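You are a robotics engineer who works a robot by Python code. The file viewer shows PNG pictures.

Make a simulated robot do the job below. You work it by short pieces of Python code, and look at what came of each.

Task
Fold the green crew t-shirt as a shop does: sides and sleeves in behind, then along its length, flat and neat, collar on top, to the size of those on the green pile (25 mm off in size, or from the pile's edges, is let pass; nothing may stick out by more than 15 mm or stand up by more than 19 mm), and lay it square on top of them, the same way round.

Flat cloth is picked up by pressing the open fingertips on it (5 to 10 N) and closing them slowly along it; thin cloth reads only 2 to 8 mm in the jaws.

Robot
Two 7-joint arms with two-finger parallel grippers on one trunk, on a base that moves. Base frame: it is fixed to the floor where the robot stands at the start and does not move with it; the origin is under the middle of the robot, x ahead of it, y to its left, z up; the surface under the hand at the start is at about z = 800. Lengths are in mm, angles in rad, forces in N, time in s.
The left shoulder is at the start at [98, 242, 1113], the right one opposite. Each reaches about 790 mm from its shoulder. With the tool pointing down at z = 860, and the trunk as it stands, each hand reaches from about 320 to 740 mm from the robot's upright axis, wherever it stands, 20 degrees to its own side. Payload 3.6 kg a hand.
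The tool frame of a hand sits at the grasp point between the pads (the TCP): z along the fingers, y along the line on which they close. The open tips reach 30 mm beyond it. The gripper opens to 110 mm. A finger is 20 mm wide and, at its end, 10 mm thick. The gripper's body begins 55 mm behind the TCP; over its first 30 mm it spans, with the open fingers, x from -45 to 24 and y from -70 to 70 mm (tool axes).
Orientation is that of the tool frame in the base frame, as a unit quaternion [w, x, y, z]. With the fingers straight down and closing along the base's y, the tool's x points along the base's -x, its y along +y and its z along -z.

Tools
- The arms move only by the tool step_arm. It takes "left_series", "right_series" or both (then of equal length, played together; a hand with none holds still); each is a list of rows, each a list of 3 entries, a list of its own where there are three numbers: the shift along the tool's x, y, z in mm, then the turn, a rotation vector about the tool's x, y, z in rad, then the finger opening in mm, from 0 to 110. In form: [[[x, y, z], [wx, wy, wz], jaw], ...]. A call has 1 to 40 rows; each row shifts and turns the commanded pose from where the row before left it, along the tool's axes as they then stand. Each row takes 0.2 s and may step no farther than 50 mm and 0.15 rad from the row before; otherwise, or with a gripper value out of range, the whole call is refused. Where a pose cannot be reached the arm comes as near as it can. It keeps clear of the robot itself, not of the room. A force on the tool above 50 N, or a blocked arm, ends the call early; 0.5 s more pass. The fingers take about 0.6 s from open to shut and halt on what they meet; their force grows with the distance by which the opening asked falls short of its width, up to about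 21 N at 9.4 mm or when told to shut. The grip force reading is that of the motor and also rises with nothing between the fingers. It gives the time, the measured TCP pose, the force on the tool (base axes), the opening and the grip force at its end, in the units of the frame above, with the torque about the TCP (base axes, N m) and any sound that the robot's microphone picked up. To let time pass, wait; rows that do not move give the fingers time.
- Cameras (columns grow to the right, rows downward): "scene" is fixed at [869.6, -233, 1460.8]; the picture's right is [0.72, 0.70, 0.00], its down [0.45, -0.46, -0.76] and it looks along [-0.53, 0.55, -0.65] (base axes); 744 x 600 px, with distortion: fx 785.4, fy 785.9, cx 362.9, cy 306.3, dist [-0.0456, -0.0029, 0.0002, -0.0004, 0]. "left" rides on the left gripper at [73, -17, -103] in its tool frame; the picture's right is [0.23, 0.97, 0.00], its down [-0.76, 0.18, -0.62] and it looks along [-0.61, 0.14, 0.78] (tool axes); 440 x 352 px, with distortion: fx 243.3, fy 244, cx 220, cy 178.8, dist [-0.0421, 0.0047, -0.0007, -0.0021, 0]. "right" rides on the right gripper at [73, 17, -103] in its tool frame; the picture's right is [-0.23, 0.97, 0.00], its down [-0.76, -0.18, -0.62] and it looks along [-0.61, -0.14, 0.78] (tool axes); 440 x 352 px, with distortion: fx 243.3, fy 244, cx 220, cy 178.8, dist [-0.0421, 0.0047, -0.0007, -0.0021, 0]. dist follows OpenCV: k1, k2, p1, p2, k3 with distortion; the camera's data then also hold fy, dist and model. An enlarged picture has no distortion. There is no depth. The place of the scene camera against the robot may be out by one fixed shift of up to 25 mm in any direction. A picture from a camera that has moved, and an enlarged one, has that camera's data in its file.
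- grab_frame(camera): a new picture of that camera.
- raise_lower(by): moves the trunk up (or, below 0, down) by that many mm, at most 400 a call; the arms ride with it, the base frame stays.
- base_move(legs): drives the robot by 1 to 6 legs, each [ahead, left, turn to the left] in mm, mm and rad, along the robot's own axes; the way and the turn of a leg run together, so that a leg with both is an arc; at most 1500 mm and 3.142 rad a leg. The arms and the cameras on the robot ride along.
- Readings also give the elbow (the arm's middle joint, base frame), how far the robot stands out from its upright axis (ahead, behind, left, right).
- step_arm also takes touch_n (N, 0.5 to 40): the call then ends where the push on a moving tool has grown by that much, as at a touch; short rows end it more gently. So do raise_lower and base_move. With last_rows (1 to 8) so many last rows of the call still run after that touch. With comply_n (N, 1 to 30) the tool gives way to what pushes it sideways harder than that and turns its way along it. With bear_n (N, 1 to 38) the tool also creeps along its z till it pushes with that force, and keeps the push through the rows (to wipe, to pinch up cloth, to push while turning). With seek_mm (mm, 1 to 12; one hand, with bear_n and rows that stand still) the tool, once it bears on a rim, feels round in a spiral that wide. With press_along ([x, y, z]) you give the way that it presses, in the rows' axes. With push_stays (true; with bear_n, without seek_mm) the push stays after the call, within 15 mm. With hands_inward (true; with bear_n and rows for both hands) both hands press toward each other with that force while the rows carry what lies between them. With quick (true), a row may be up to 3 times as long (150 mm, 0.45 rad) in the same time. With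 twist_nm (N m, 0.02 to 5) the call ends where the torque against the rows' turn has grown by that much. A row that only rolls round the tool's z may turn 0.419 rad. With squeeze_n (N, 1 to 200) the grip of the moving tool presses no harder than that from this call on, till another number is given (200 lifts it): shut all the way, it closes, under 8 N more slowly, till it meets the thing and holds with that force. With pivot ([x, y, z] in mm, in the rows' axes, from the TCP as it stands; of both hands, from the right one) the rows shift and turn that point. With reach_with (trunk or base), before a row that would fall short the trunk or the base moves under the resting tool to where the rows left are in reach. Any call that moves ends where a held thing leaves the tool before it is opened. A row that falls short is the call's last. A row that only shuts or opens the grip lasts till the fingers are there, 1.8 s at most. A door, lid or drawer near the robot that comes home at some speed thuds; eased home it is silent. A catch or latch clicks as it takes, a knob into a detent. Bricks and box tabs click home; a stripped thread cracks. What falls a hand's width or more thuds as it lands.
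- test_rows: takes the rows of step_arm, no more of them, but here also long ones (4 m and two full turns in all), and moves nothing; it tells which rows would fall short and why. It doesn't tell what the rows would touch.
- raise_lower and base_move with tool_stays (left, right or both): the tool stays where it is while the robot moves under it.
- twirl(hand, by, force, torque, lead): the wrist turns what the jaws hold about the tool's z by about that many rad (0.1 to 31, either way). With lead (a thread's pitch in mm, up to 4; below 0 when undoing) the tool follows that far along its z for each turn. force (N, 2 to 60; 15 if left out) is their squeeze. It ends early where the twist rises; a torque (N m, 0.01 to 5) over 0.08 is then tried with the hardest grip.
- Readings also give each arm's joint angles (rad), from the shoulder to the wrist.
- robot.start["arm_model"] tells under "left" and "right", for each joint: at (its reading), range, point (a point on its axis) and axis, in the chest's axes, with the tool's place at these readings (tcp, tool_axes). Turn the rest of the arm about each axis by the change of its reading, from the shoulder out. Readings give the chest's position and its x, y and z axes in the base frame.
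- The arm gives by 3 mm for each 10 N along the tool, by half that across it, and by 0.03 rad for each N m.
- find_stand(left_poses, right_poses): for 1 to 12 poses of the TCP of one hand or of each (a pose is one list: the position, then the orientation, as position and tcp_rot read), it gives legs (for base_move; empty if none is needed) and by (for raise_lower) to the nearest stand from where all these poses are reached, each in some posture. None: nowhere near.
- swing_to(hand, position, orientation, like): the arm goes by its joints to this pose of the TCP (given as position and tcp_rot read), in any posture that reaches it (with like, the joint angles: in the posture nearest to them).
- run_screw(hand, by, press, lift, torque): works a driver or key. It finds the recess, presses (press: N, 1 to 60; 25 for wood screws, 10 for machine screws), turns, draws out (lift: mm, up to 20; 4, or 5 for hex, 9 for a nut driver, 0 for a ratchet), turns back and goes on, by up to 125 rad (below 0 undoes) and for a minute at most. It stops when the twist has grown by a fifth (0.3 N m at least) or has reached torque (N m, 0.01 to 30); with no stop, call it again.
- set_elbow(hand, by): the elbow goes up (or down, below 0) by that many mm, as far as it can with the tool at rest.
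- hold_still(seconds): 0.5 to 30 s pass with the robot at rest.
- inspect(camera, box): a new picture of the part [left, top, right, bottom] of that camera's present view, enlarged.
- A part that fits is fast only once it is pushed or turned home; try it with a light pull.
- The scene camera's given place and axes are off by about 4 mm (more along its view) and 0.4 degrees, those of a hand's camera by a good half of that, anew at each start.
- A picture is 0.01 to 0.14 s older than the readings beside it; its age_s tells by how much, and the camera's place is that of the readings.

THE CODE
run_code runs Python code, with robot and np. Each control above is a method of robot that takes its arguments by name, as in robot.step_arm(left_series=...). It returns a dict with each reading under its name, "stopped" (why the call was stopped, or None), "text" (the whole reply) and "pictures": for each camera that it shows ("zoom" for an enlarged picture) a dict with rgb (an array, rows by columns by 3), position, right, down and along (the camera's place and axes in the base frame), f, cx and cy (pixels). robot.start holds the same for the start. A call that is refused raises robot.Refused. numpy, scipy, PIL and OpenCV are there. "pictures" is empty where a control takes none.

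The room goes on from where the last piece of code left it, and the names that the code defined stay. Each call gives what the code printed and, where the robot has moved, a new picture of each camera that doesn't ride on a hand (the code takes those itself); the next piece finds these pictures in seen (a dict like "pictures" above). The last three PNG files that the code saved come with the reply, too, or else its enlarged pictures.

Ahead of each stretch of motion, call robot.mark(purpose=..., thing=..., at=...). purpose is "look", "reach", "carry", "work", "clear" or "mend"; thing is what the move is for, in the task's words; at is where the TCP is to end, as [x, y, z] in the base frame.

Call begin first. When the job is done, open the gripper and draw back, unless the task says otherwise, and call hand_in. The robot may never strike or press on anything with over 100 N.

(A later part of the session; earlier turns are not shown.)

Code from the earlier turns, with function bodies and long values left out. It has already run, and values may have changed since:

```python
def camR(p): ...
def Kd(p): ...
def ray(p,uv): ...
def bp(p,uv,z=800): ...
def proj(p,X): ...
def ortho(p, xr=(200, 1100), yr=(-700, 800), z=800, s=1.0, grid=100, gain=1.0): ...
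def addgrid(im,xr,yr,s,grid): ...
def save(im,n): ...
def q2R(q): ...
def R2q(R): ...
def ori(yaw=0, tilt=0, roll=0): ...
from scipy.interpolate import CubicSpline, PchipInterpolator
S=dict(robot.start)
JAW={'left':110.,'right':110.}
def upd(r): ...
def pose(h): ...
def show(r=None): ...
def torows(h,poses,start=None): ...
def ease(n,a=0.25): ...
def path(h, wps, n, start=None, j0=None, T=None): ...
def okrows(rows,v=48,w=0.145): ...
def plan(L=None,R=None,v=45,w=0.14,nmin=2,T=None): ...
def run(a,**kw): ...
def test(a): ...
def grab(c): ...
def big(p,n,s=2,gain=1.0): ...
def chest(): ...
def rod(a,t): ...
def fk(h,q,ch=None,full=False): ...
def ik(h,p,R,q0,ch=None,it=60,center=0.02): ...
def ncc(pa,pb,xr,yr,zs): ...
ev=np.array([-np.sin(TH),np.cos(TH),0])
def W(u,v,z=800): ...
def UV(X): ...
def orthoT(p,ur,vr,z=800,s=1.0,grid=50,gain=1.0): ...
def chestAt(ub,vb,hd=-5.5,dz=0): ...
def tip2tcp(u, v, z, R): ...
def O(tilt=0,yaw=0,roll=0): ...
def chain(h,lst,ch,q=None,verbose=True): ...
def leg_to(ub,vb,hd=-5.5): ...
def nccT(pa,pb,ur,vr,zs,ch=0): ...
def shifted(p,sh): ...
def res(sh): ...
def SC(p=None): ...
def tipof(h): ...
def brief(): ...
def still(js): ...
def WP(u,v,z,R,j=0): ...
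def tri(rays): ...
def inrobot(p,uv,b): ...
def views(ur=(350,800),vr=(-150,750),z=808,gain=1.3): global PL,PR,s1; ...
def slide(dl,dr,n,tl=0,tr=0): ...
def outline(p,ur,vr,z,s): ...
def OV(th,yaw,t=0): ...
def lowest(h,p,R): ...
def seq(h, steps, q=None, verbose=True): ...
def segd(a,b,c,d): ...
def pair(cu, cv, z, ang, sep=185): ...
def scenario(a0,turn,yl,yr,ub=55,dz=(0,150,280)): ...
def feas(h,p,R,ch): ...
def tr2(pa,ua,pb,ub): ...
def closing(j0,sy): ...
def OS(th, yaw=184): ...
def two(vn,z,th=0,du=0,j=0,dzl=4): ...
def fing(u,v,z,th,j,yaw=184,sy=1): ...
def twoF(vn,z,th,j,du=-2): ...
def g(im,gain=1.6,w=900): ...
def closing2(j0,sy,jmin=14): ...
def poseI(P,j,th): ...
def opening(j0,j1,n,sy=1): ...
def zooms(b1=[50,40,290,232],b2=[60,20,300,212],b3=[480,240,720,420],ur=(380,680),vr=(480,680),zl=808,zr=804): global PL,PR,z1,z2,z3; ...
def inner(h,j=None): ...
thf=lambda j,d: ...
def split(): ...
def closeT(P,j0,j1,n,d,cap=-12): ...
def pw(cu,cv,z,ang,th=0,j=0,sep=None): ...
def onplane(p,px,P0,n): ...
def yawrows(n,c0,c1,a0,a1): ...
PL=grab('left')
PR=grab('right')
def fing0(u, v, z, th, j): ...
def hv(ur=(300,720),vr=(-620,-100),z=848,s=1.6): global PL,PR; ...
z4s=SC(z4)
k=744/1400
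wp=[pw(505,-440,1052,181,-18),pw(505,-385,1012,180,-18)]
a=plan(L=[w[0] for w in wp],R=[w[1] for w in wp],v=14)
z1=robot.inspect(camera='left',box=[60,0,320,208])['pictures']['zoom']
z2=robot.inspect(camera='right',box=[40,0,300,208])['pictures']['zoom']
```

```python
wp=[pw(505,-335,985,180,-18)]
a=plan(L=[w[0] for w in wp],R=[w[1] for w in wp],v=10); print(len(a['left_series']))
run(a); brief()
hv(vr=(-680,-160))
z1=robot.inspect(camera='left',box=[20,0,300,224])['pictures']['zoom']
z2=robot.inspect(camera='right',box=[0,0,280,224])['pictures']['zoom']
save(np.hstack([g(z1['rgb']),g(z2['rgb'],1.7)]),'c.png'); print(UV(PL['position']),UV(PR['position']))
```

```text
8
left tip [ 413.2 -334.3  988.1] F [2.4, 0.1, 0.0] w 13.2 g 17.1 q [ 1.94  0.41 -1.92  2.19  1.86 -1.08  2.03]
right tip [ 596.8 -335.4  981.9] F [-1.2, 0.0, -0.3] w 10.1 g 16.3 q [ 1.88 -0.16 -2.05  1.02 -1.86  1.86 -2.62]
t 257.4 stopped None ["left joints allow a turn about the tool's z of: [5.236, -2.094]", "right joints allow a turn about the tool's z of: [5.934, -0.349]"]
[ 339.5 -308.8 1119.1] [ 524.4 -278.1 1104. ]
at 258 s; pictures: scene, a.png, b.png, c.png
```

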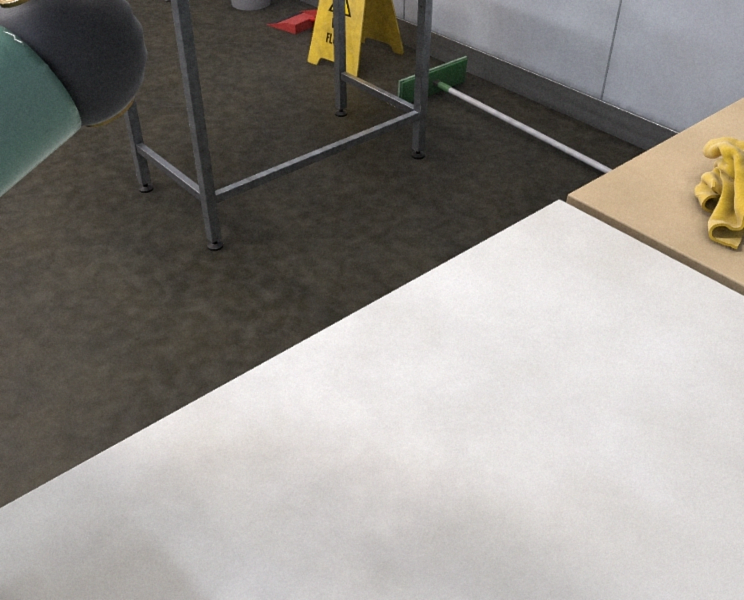

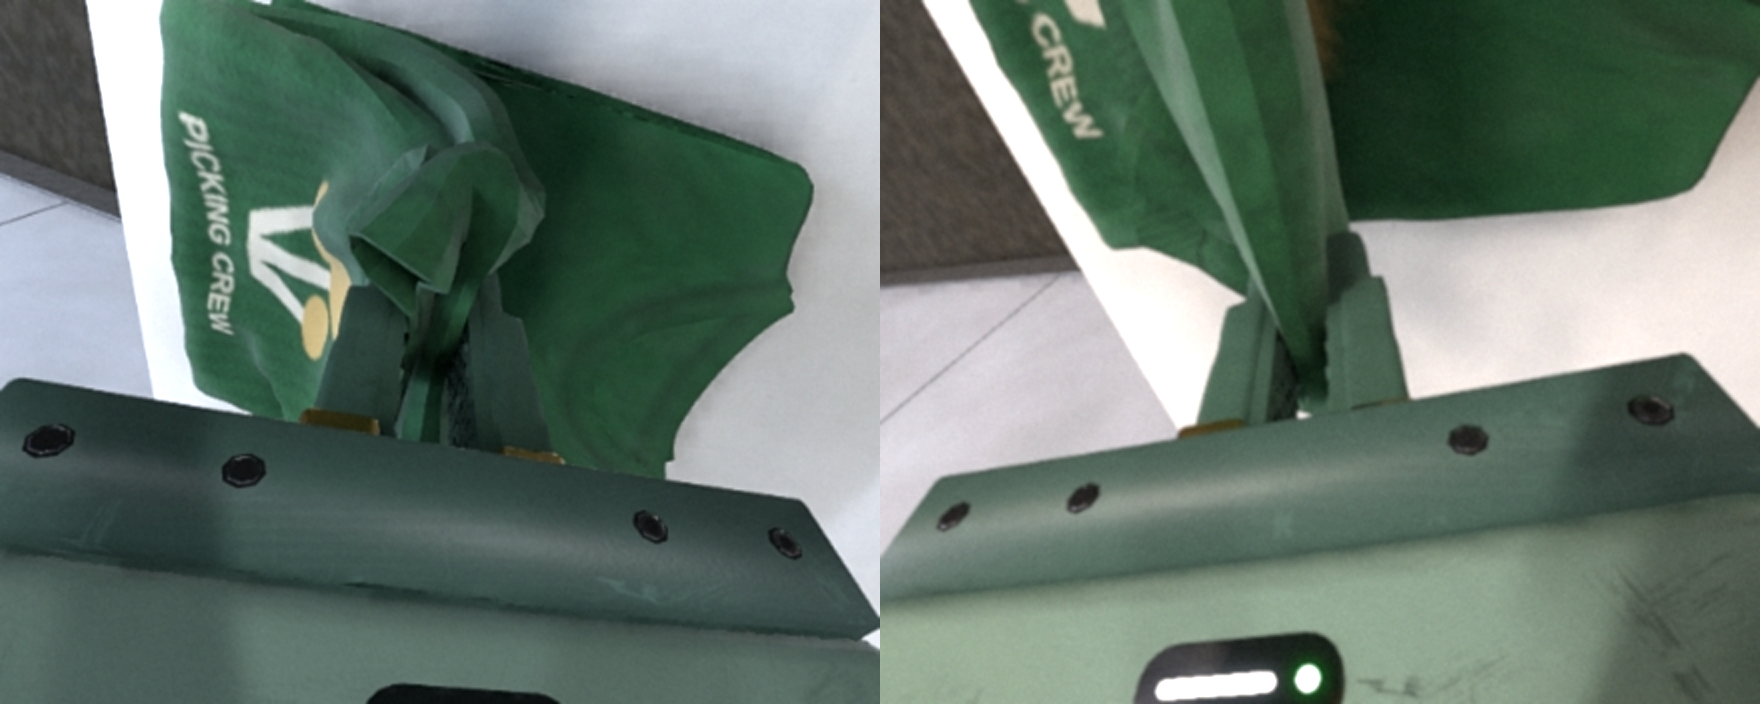

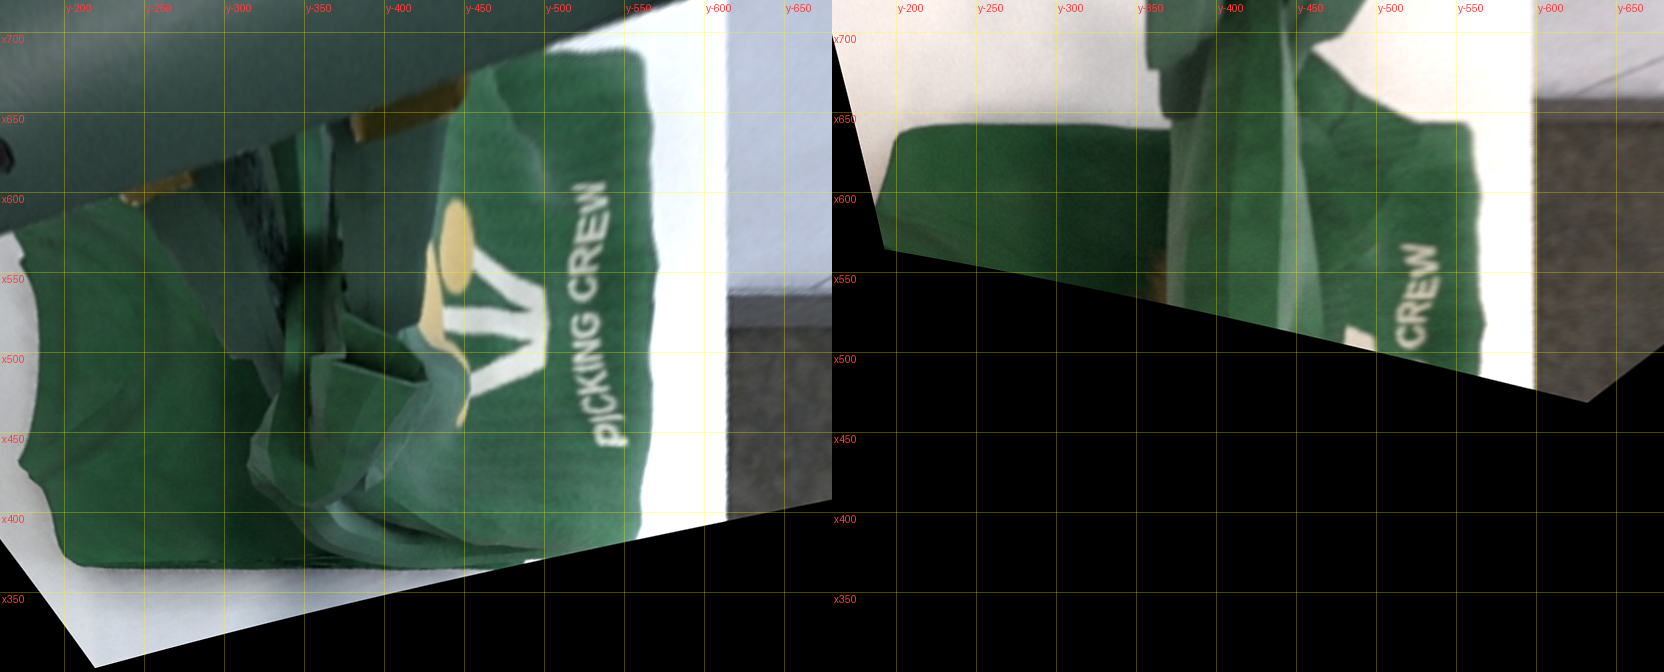

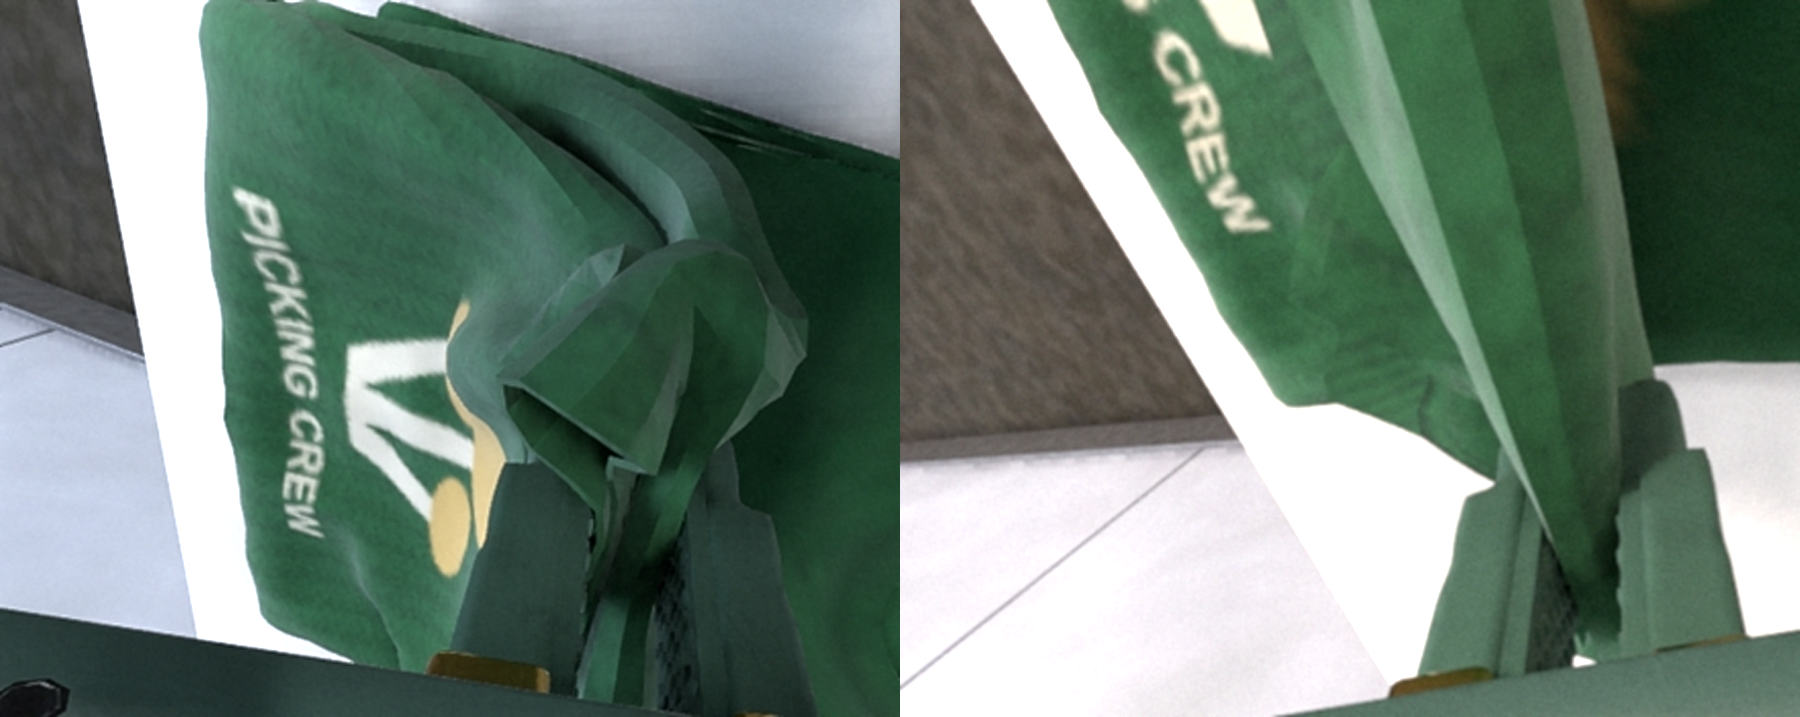

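```python
q=440/900
for nm,a_,b_ in [('W top',(322,537),(368,232)),('W bottom',(285,527),(325,229)),('C',(308,412),(272,40)),('stem foot far',(350,445),(368,55)),('far corner',(262,615),(385,404))]:
    print(nm,tr2(z1,(a_[0]*q,a_[1]*q),z2,(b_[0]*q,b_[1]*q)))
for z in (865,875,885,895):
    print(z,[UV(bp(z1,[(x*q,y*q)],z)[0]) for x,y in [(200,30),(207,220),(224,400),(247,560),(262,615)]], [UV(bp(z2,[(x*q,y*q)],z)[0]) for x,y in [(200,108),(300,270),(378,398)]])
```

```text
W top (array([ 563. , -483.2,  888.1]), 2.4)
W bottom (array([ 558.7, -495.6,  894.5]), 3.6)
C (array([ 507.9, -493.5,  879.2]), 3.1)
stem foot far (array([ 518.4, -472.7,  872.6]), 7.8)
far corner (array([ 625. , -516.1,  890.2]), 4.2)
865 [array([ 387.8, -543.7,  865. ]), array([ 451.4, -550.3,  865. ]), array([ 530.6, -552.9,  865. ]), array([ 624.2, -550.9,  865. ]), array([ 661.5, -545.2,  865. ])] [array([ 517.3, -547.5,  865. ]), array([ 574.9, -543.1,  865. ]), array([ 631.6, -539.3,  865. ])]
875 [array([ 385.9, -534.5,  875. ]), array([ 447. , -540.8,  875. ]), array([ 523.1, -543.3,  875. ]), array([ 613. , -541.4,  875. ]), array([ 648.9, -535.9,  875. ])] [array([ 517.6, -536.2,  875. ]), array([ 572.8, -532. ,  875. ]), array([ 627.1, -528.4,  875. ])]
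885 [array([ 384. , -525.2,  885. ]), array([ 442.6, -531.3,  885. ]), array([ 515.6, -533.7,  885. ]), array([ 601.8, -531.8,  885. ]), array([ 636.2, -526.6,  885. ])] [array([ 517.9, -525. ,  885. ]), array([ 570.6, -520.9,  885. ]), array([ 622.6, -517.5,  885. ])]
895 [array([ 382.1, -516. ,  895. ]), array([ 438.2, -521.8,  895. ]), array([ 508.1, -524.1,  895. ]), array([ 590.6, -522.3,  895. ]), array([ 623.5, -517.3,  895. ])] [array([ 518.2, -513.7,  895. ]), array([ 568.5, -509.8,  895. ]), array([ 618.1, -506.5,  895. ])]
at 258 s; pictures: none, as the robot has not moved
```

```python
for th in (-18,-12,-6):
    wp=[pw(505,-312,972,180,(-18+th)/2),pw(505,-298,935,180,th),pw(505,-291,897,180,th)]
    a=plan(L=[w[0] for w in wp],R=[w[1] for w in wp],v=10); print(th,len(a['left_series'])); test(a)
```

```text
-18 15
every row is in reach
-12 14
every row is in reach
-6 17
every row is in reach
at 258 s; pictures: scene
```

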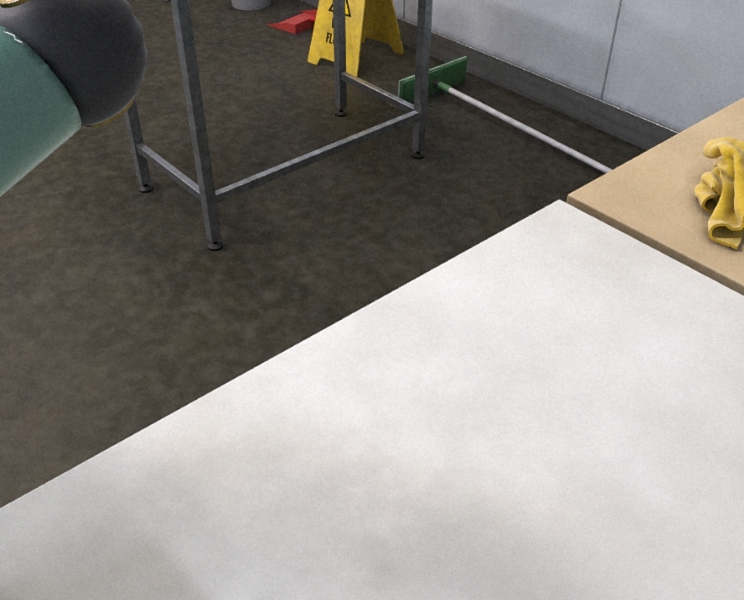

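```python
wp=[pw(505,-312,971,180,-18),pw(505,-296,935,180,-18)]
a=plan(L=[w[0] for w in wp],R=[w[1] for w in wp],v=10); run(a); brief()
hv(vr=(-620,-100))
z1=robot.inspect(camera='left',box=[0,0,300,240])['pictures']['zoom']
z2=robot.inspect(camera='right',box=[0,0,300,240])['pictures']['zoom']
save(np.hstack([g(z1['rgb']),g(z2['rgb'],1.7)]),'c.png'); print(UV(PL['position']),UV(PR['position']))
```

```text
left tip [ 414.1 -296.1  937.8] F [1.7, 0.4, 0.7] w 13.2 g 17.8 q [ 1.84  0.52 -2.02  2.23  1.67 -1.04  2.  ]
right tip [ 597.4 -296.6  932.2] F [-1.3, 0.0, 0.2] w 10.1 g 16.9 q [ 1.73 -0.34 -2.11  0.74 -1.87  1.84 -2.69]
t 260.0 stopped None ["left joints allow a turn about the tool's z of: [5.061, -1.047]", "right joints allow a turn about the tool's z of: [5.934, -0.349]"]
[ 339.6 -271.1 1068.7] [ 524.2 -238.4 1053.4]
at 262 s; pictures: scene, a.png, b.png, c.png
```

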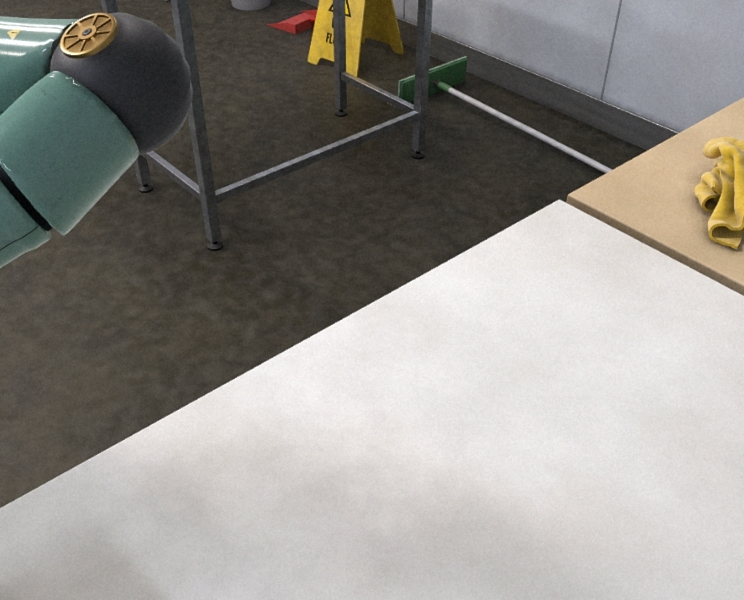

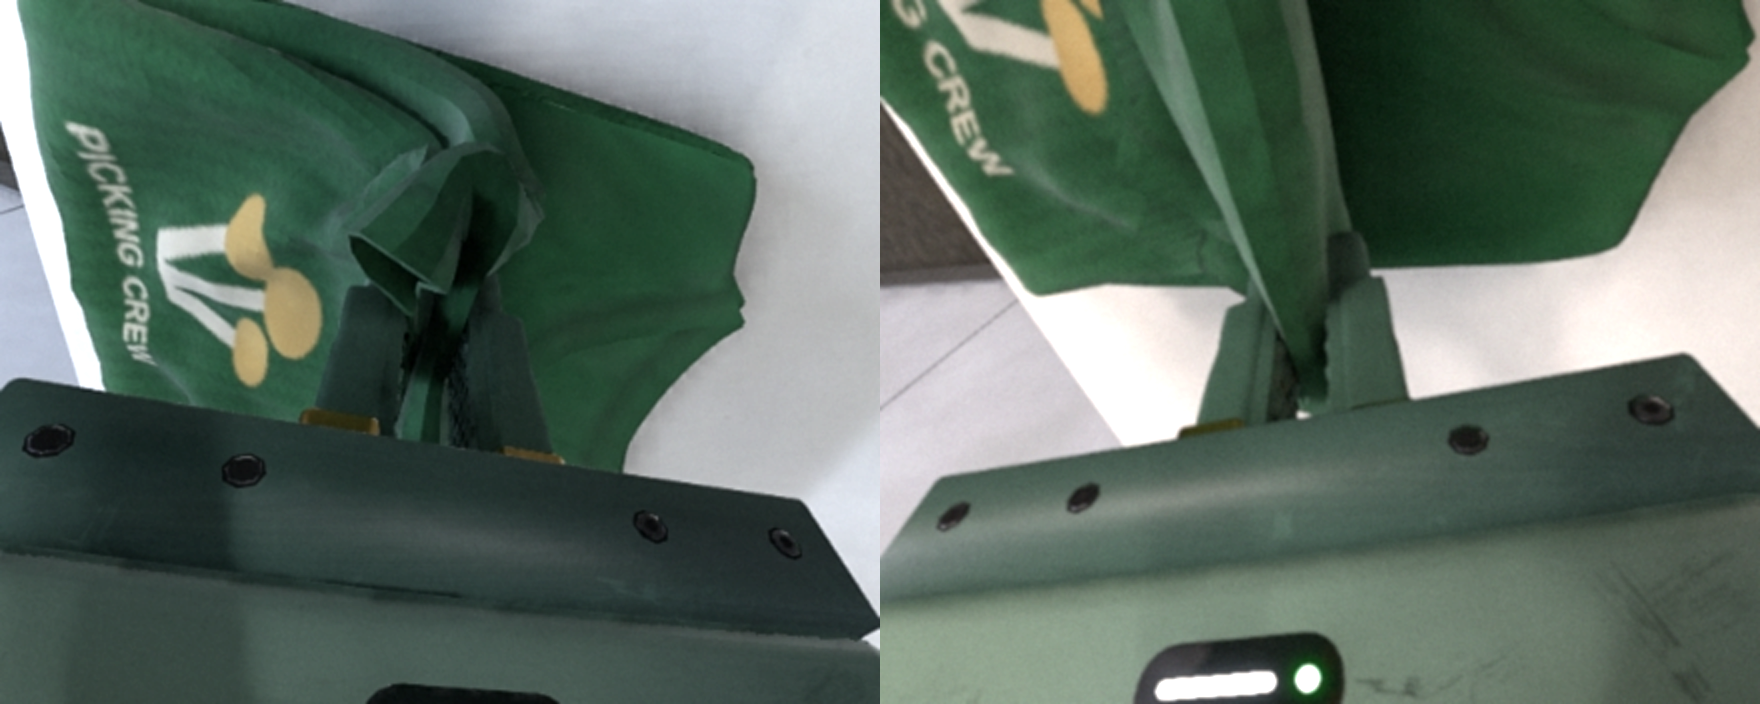

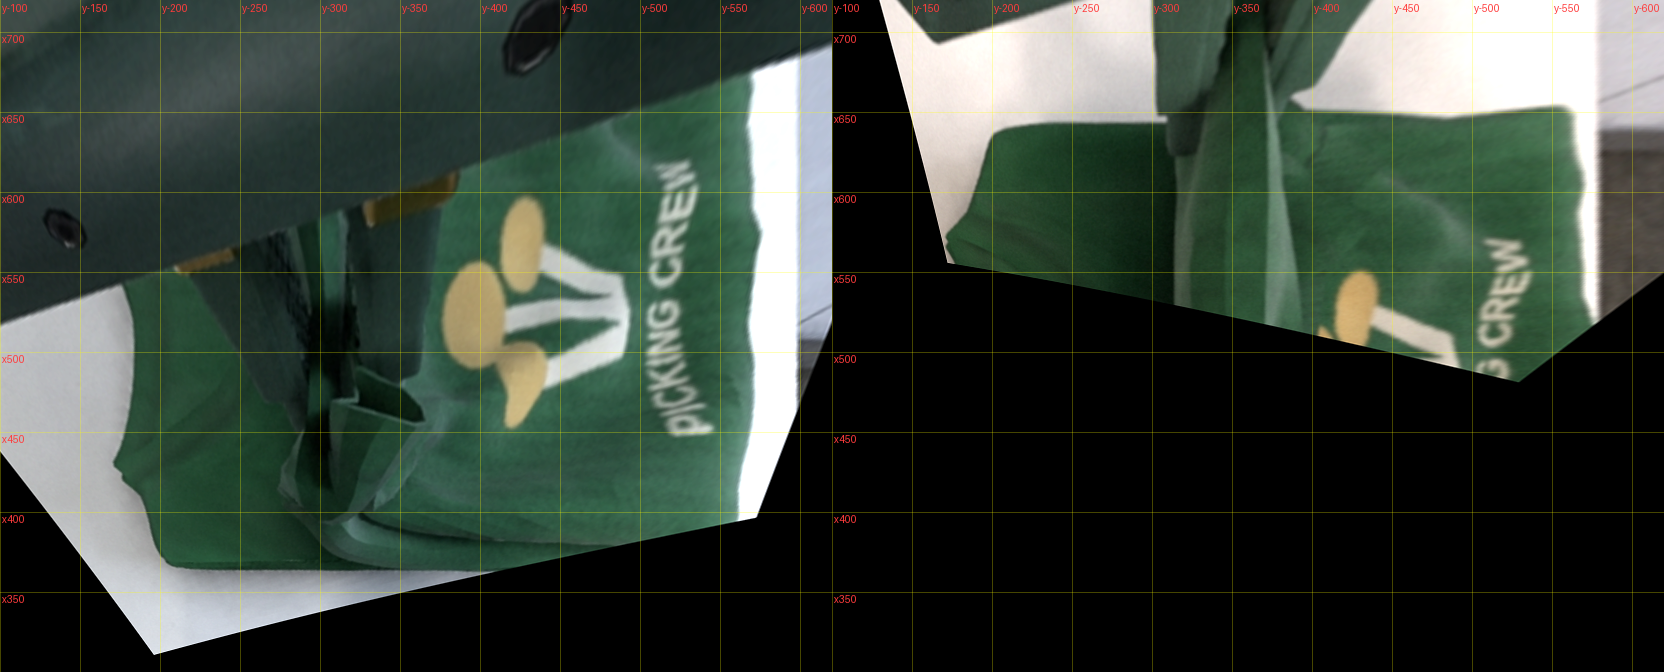

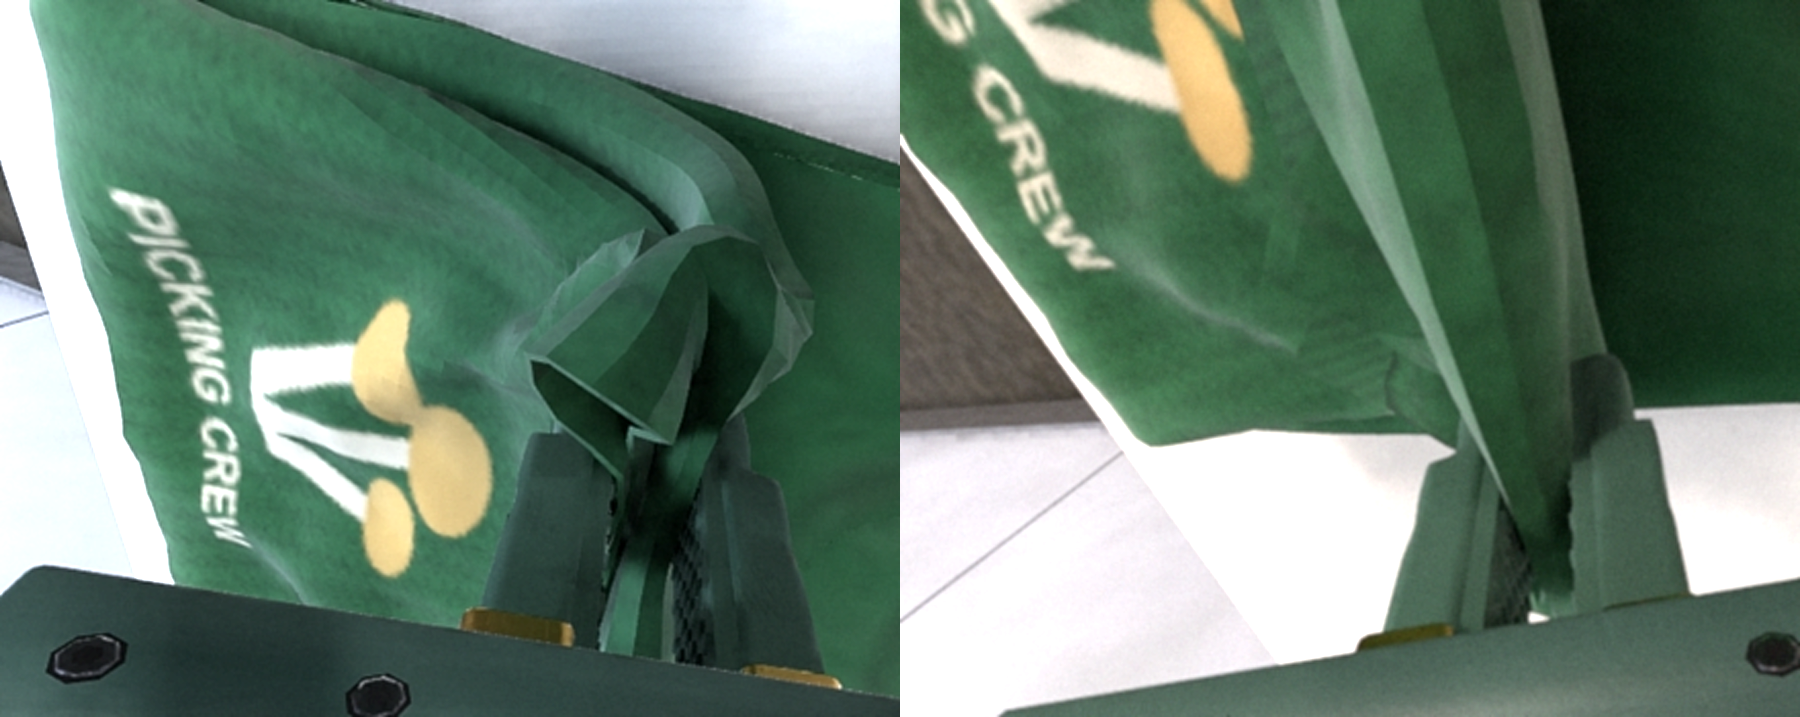

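```python
for nm,a_,b_ in [('W top',(251,546),(213,268)),('C',(230,420),(108,75)),('stem foot far',(268,452),(146,78)),('small cap far tip',(389,577),(338,181))]:
    print(nm,tr2(z1,(a_[0]*q,a_[1]*q),z2,(b_[0]*q,b_[1]*q)))
# same features on the pile, from the earlier view
z1b,z2b=z1,z2
for z in (870,880,890):
    print(z,[UV(bp(z1,[(x*q,y*q)],z)[0]) for x,y in [(35,20),(75,240),(124,435),(170,570)]], [UV(bp(z2,[(x*q,y*q)],z)[0]) for x,y in [(10,145),(160,330),(245,442)]])
    print('   cap top',UV(bp(z1,[(492*q,475*q)],z)[0]),'stem foot',UV(bp(z1,[(251*q,390*q)],z)[0]),'P',UV(bp(z1,[(138*q,192*q)],z)[0]),'W',UV(bp(z1,[(235*q,543*q)],z)[0]))
```

```text
W top (array([ 563.6, -461.3,  887.6]), 2.7)
C (array([ 510.3, -471.2,  876.6]), 3.4)
stem foot far (array([ 514. , -450.4,  882. ]), 3.0)
small cap far tip (array([ 546.8, -393.8,  889.7]), 2.2)
870 [array([ 394. , -530.8,  870. ]), array([ 463.7, -540. ,  870. ]), array([ 550.9, -543.9,  870. ]), array([ 631.7, -539.2,  870. ])] [array([ 518.2, -537.3,  870. ]), array([ 585.9, -527.7,  870. ]), array([ 638.3, -523.9,  870. ])]
   cap top [ 496.5 -365.4  870. ] stem foot [ 500.2 -470.2  870. ] P [ 436.8 -505.   870. ] W [ 591.2 -493.2  870. ]
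880 [array([ 391.2, -517.7,  880. ]), array([ 457.5, -526.5,  880. ]), array([ 540.3, -530.2,  880. ]), array([ 617. , -525.7,  880. ])] [array([ 518.5, -521. ,  880. ]), array([ 582.5, -512. ,  880. ]), array([ 632.1, -508.3,  880. ])]
   cap top [ 488.6 -360.7  880. ] stem foot [ 492.2 -460.2  880. ] P [ 431.9 -493.3  880. ] W [ 578.6 -482.   880. ]
890 [array([ 388.5, -504.7,  890. ]), array([ 451.3, -513. ,  890. ]), array([ 529.7, -516.4,  890. ]), array([ 602.4, -512.2,  890. ])] [array([ 518.8, -504.7,  890. ]), array([ 579.1, -496.2,  890. ]), array([ 625.9, -492.8,  890. ])]
   cap top [ 480.7 -355.9  890. ] stem foot [ 484.1 -450.2  890. ] P [ 427.  -481.5  890. ] W [ 565.9 -470.8  890. ]
at 262 s; pictures: none, as the robot has not moved
```

```python
wp=[pw(505.5,-283,893,180,-9)]
a=plan(L=[w[0] for w in wp],R=[w[1] for w in wp],v=10); run(a); brief()
hv(vr=(-570,-100),z=870)
z1=robot.inspect(camera='left',box=[80,0,380,240])['pictures']['zoom']
z2=robot.inspect(camera='right',box=[60,0,360,240])['pictures']['zoom']
save(np.hstack([g(z1['rgb'],1.8),g(z2['rgb'],1.9)]),'c.png'); print(UV(PL['position']),UV(PR['position']))
```

```text
left tip [ 413.3 -283.4  896. ] F [1.6, 0.1, 0.6] w 13.2 g 17.4 q [ 1.8   0.4  -2.1   2.15  1.66 -1.12  2.07]
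right tip [ 597.  -283.2  890.5] F [-1.4, 0.1, 0.2] w 10.1 g 16.9 q [ 1.64 -0.25 -2.02  0.81 -1.86  1.63 -2.56]
t 263.2 stopped None ["left joints allow a turn about the tool's z of: [5.061, -0.873]", "right joints allow a turn about the tool's z of: [5.76, -0.349]"]
[ 339.7 -278.6 1029.7] [ 524.6 -244.9 1019.8]
at 265 s; pictures: scene, a.png, b.png, c.png
```

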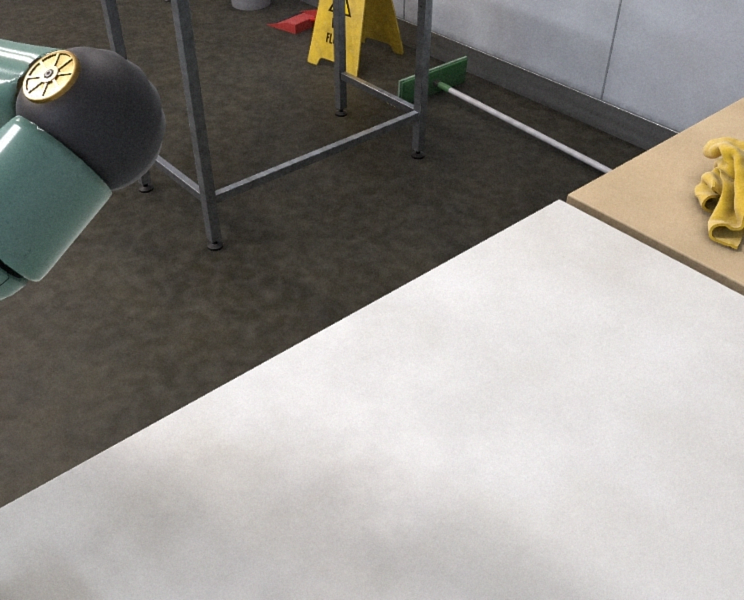

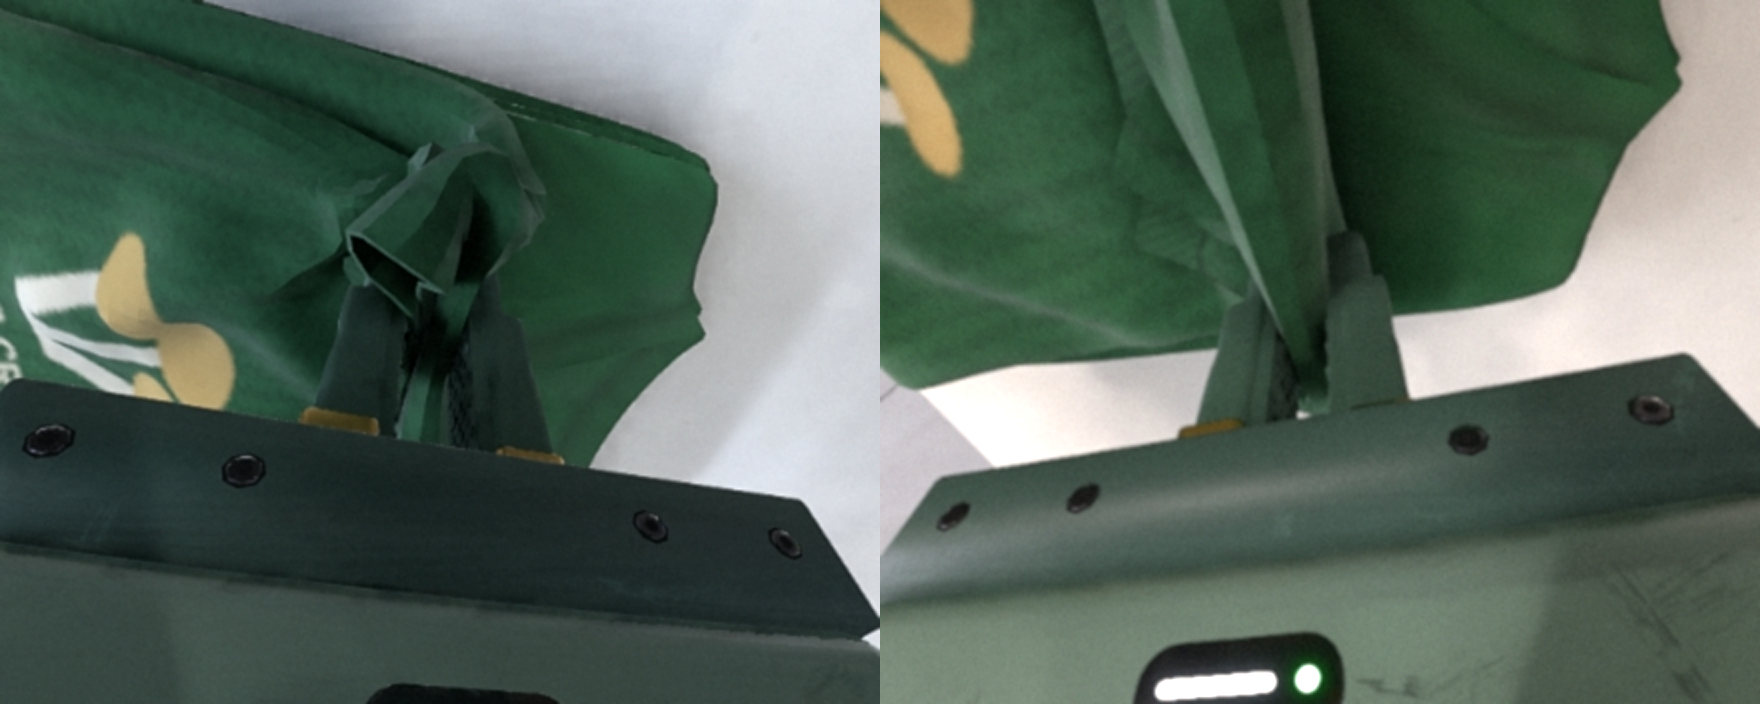

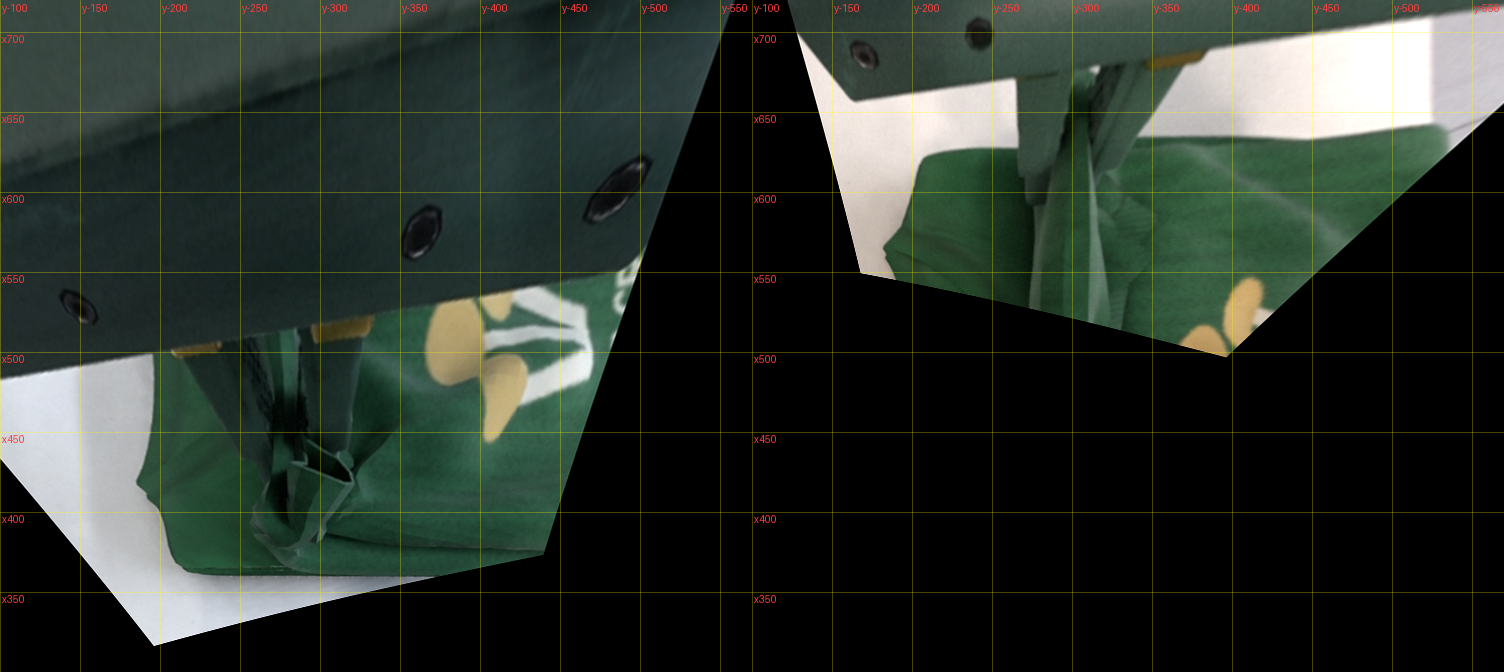

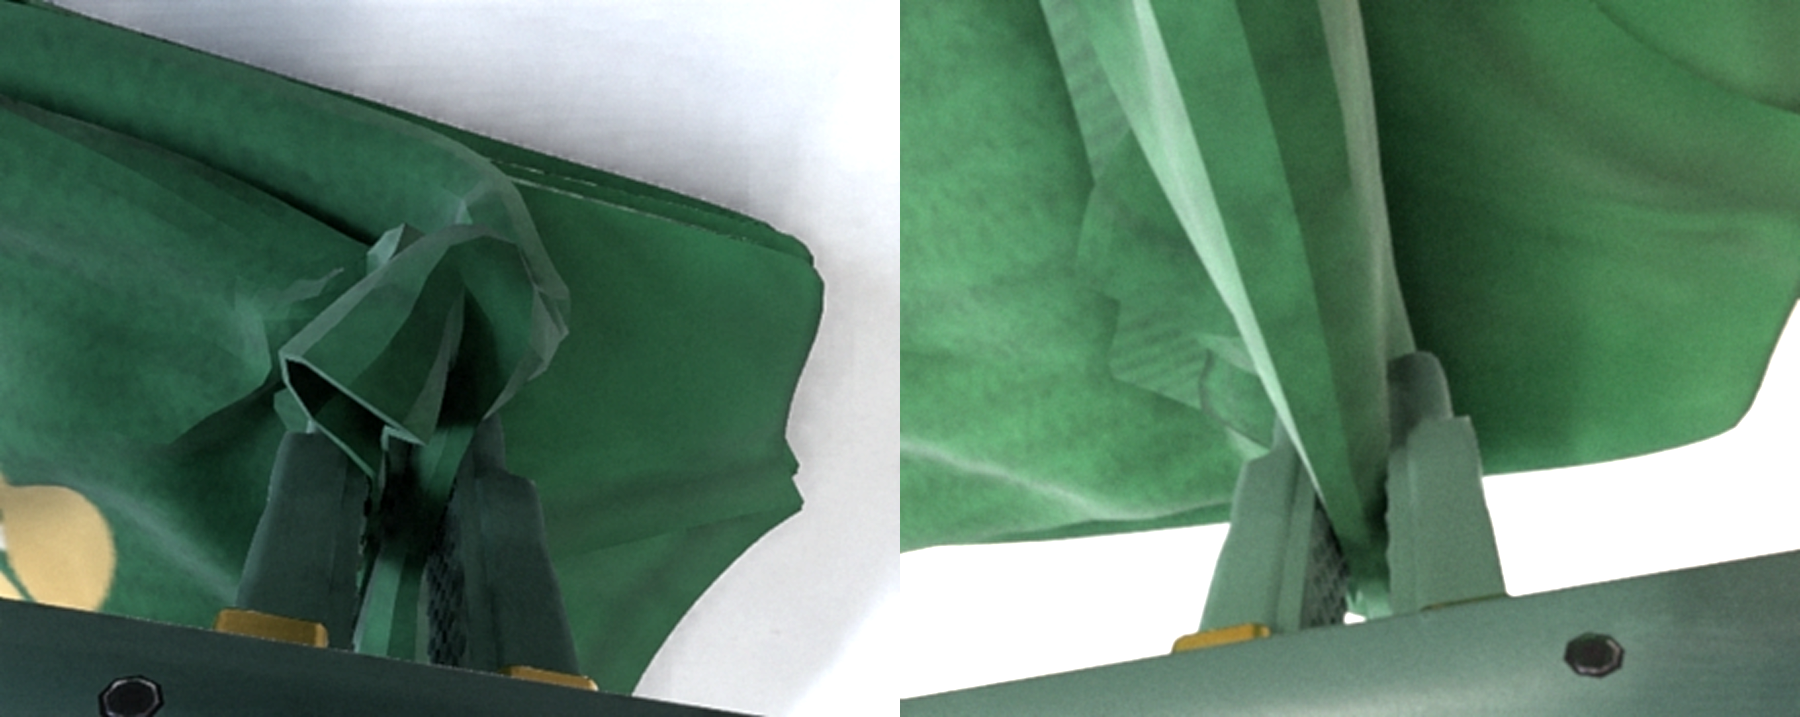

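```python
def trail(h):
    p,R=pose(h); return UV(p+R.apply([0,-(S[h+'_width']/2+5),30]))
print(trail('left'),trail('right'))
tl=trail('left'); tr=trail('right')
JAW['left']=14; JAW['right']=11
a=plan(L=[fing0(tl[0],tl[1]-6,tl[2]+5,2,90)],R=[fing0(tr[0],tr[1]-7,tr[2]+5,2,90)],nmin=7)
# keep the trailing finger's path straight: build the rows pose by pose
def trailpath(h,pts,n):
    # pts: list of (u,v,z,th,j), the first being the present state
    pts=np.array(pts,float); d=np.r_[0,np.cumsum([max(np.linalg.norm(pts[i+1,:3]-pts[i,:3]),4*abs(pts[i+1,3]-pts[i,3]),0.5*abs(pts[i+1,4]-pts[i,4]),1e-3) for i in range(len(pts)-1)])]
    return d,pts
def trows(Lp,Rp,n,T=None):
    a={}
    if T is None:
        T=trailpath('left',Lp or Rp,n)[0]
    T=np.array(T,float)/T[-1]
    for h,P in (('left',Lp),('right',Rp)):
        if P:
            f=PchipInterpolator(T,np.array(P,float))
            a[h+'_series']=torows(h,[fing0(*f(s)) for s in ease(n)])
    return a
a=trows([(*tl,-9,13),(tl[0],tl[1]-6,tl[2]+5,2,90)],[(*tr,-9,10),(tr[0],tr[1]-7,tr[2]+5,2,90)],7)
test(a)
robot.mark(purpose='clear',thing='folded green t-shirt on the pile: let go',at=[float(x) for x in W(413,-251,932)])
run(a); brief()
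def hz(b1=[20,0,420,260],b2=[20,0,420,260],z=870,vr=(-570,-100)):
    global z1,z2
    hv(vr=vr,z=z)
    z1=robot.inspect(camera='left',box=b1)['pictures']['zoom']
    z2=robot.inspect(camera='right',box=b2)['pictures']['zoom']
    save(np.hstack([g(z1['rgb'],1.9),g(z2['rgb'],1.7)]),'c.png'); print('cams',UV(PL['position']),UV(PR['position']))
hz([60,0,380,256],[40,0,360,256])
```

```text
[ 413.3 -294.9  897.8] [ 596.9 -293.2  892. ]
every row is in reach
left tip [ 412.5 -250.7  904.5] F [0.4, -0.3, 0.7] w 90.2 g 0.0 q [ 1.9   0.34 -2.16  2.15  1.82 -1.25  2.12]
right tip [ 596.2 -249.9  898.3] F [-0.1, 0.0, 0.1] w 90.0 g 0.0 q [ 1.6  -0.18 -1.87  0.89 -1.88  1.51 -2.5 ]
t 270.3 stopped None ["left joints allow a turn about the tool's z of: [5.236, -0.873]", "right joints allow a turn about the tool's z of: [5.76, -0.524]"]
cams [ 339.2 -271.9 1036.4] [ 523.5 -236.9 1032. ]
at 271 s; pictures: scene, a.png, b.png, c.png
```

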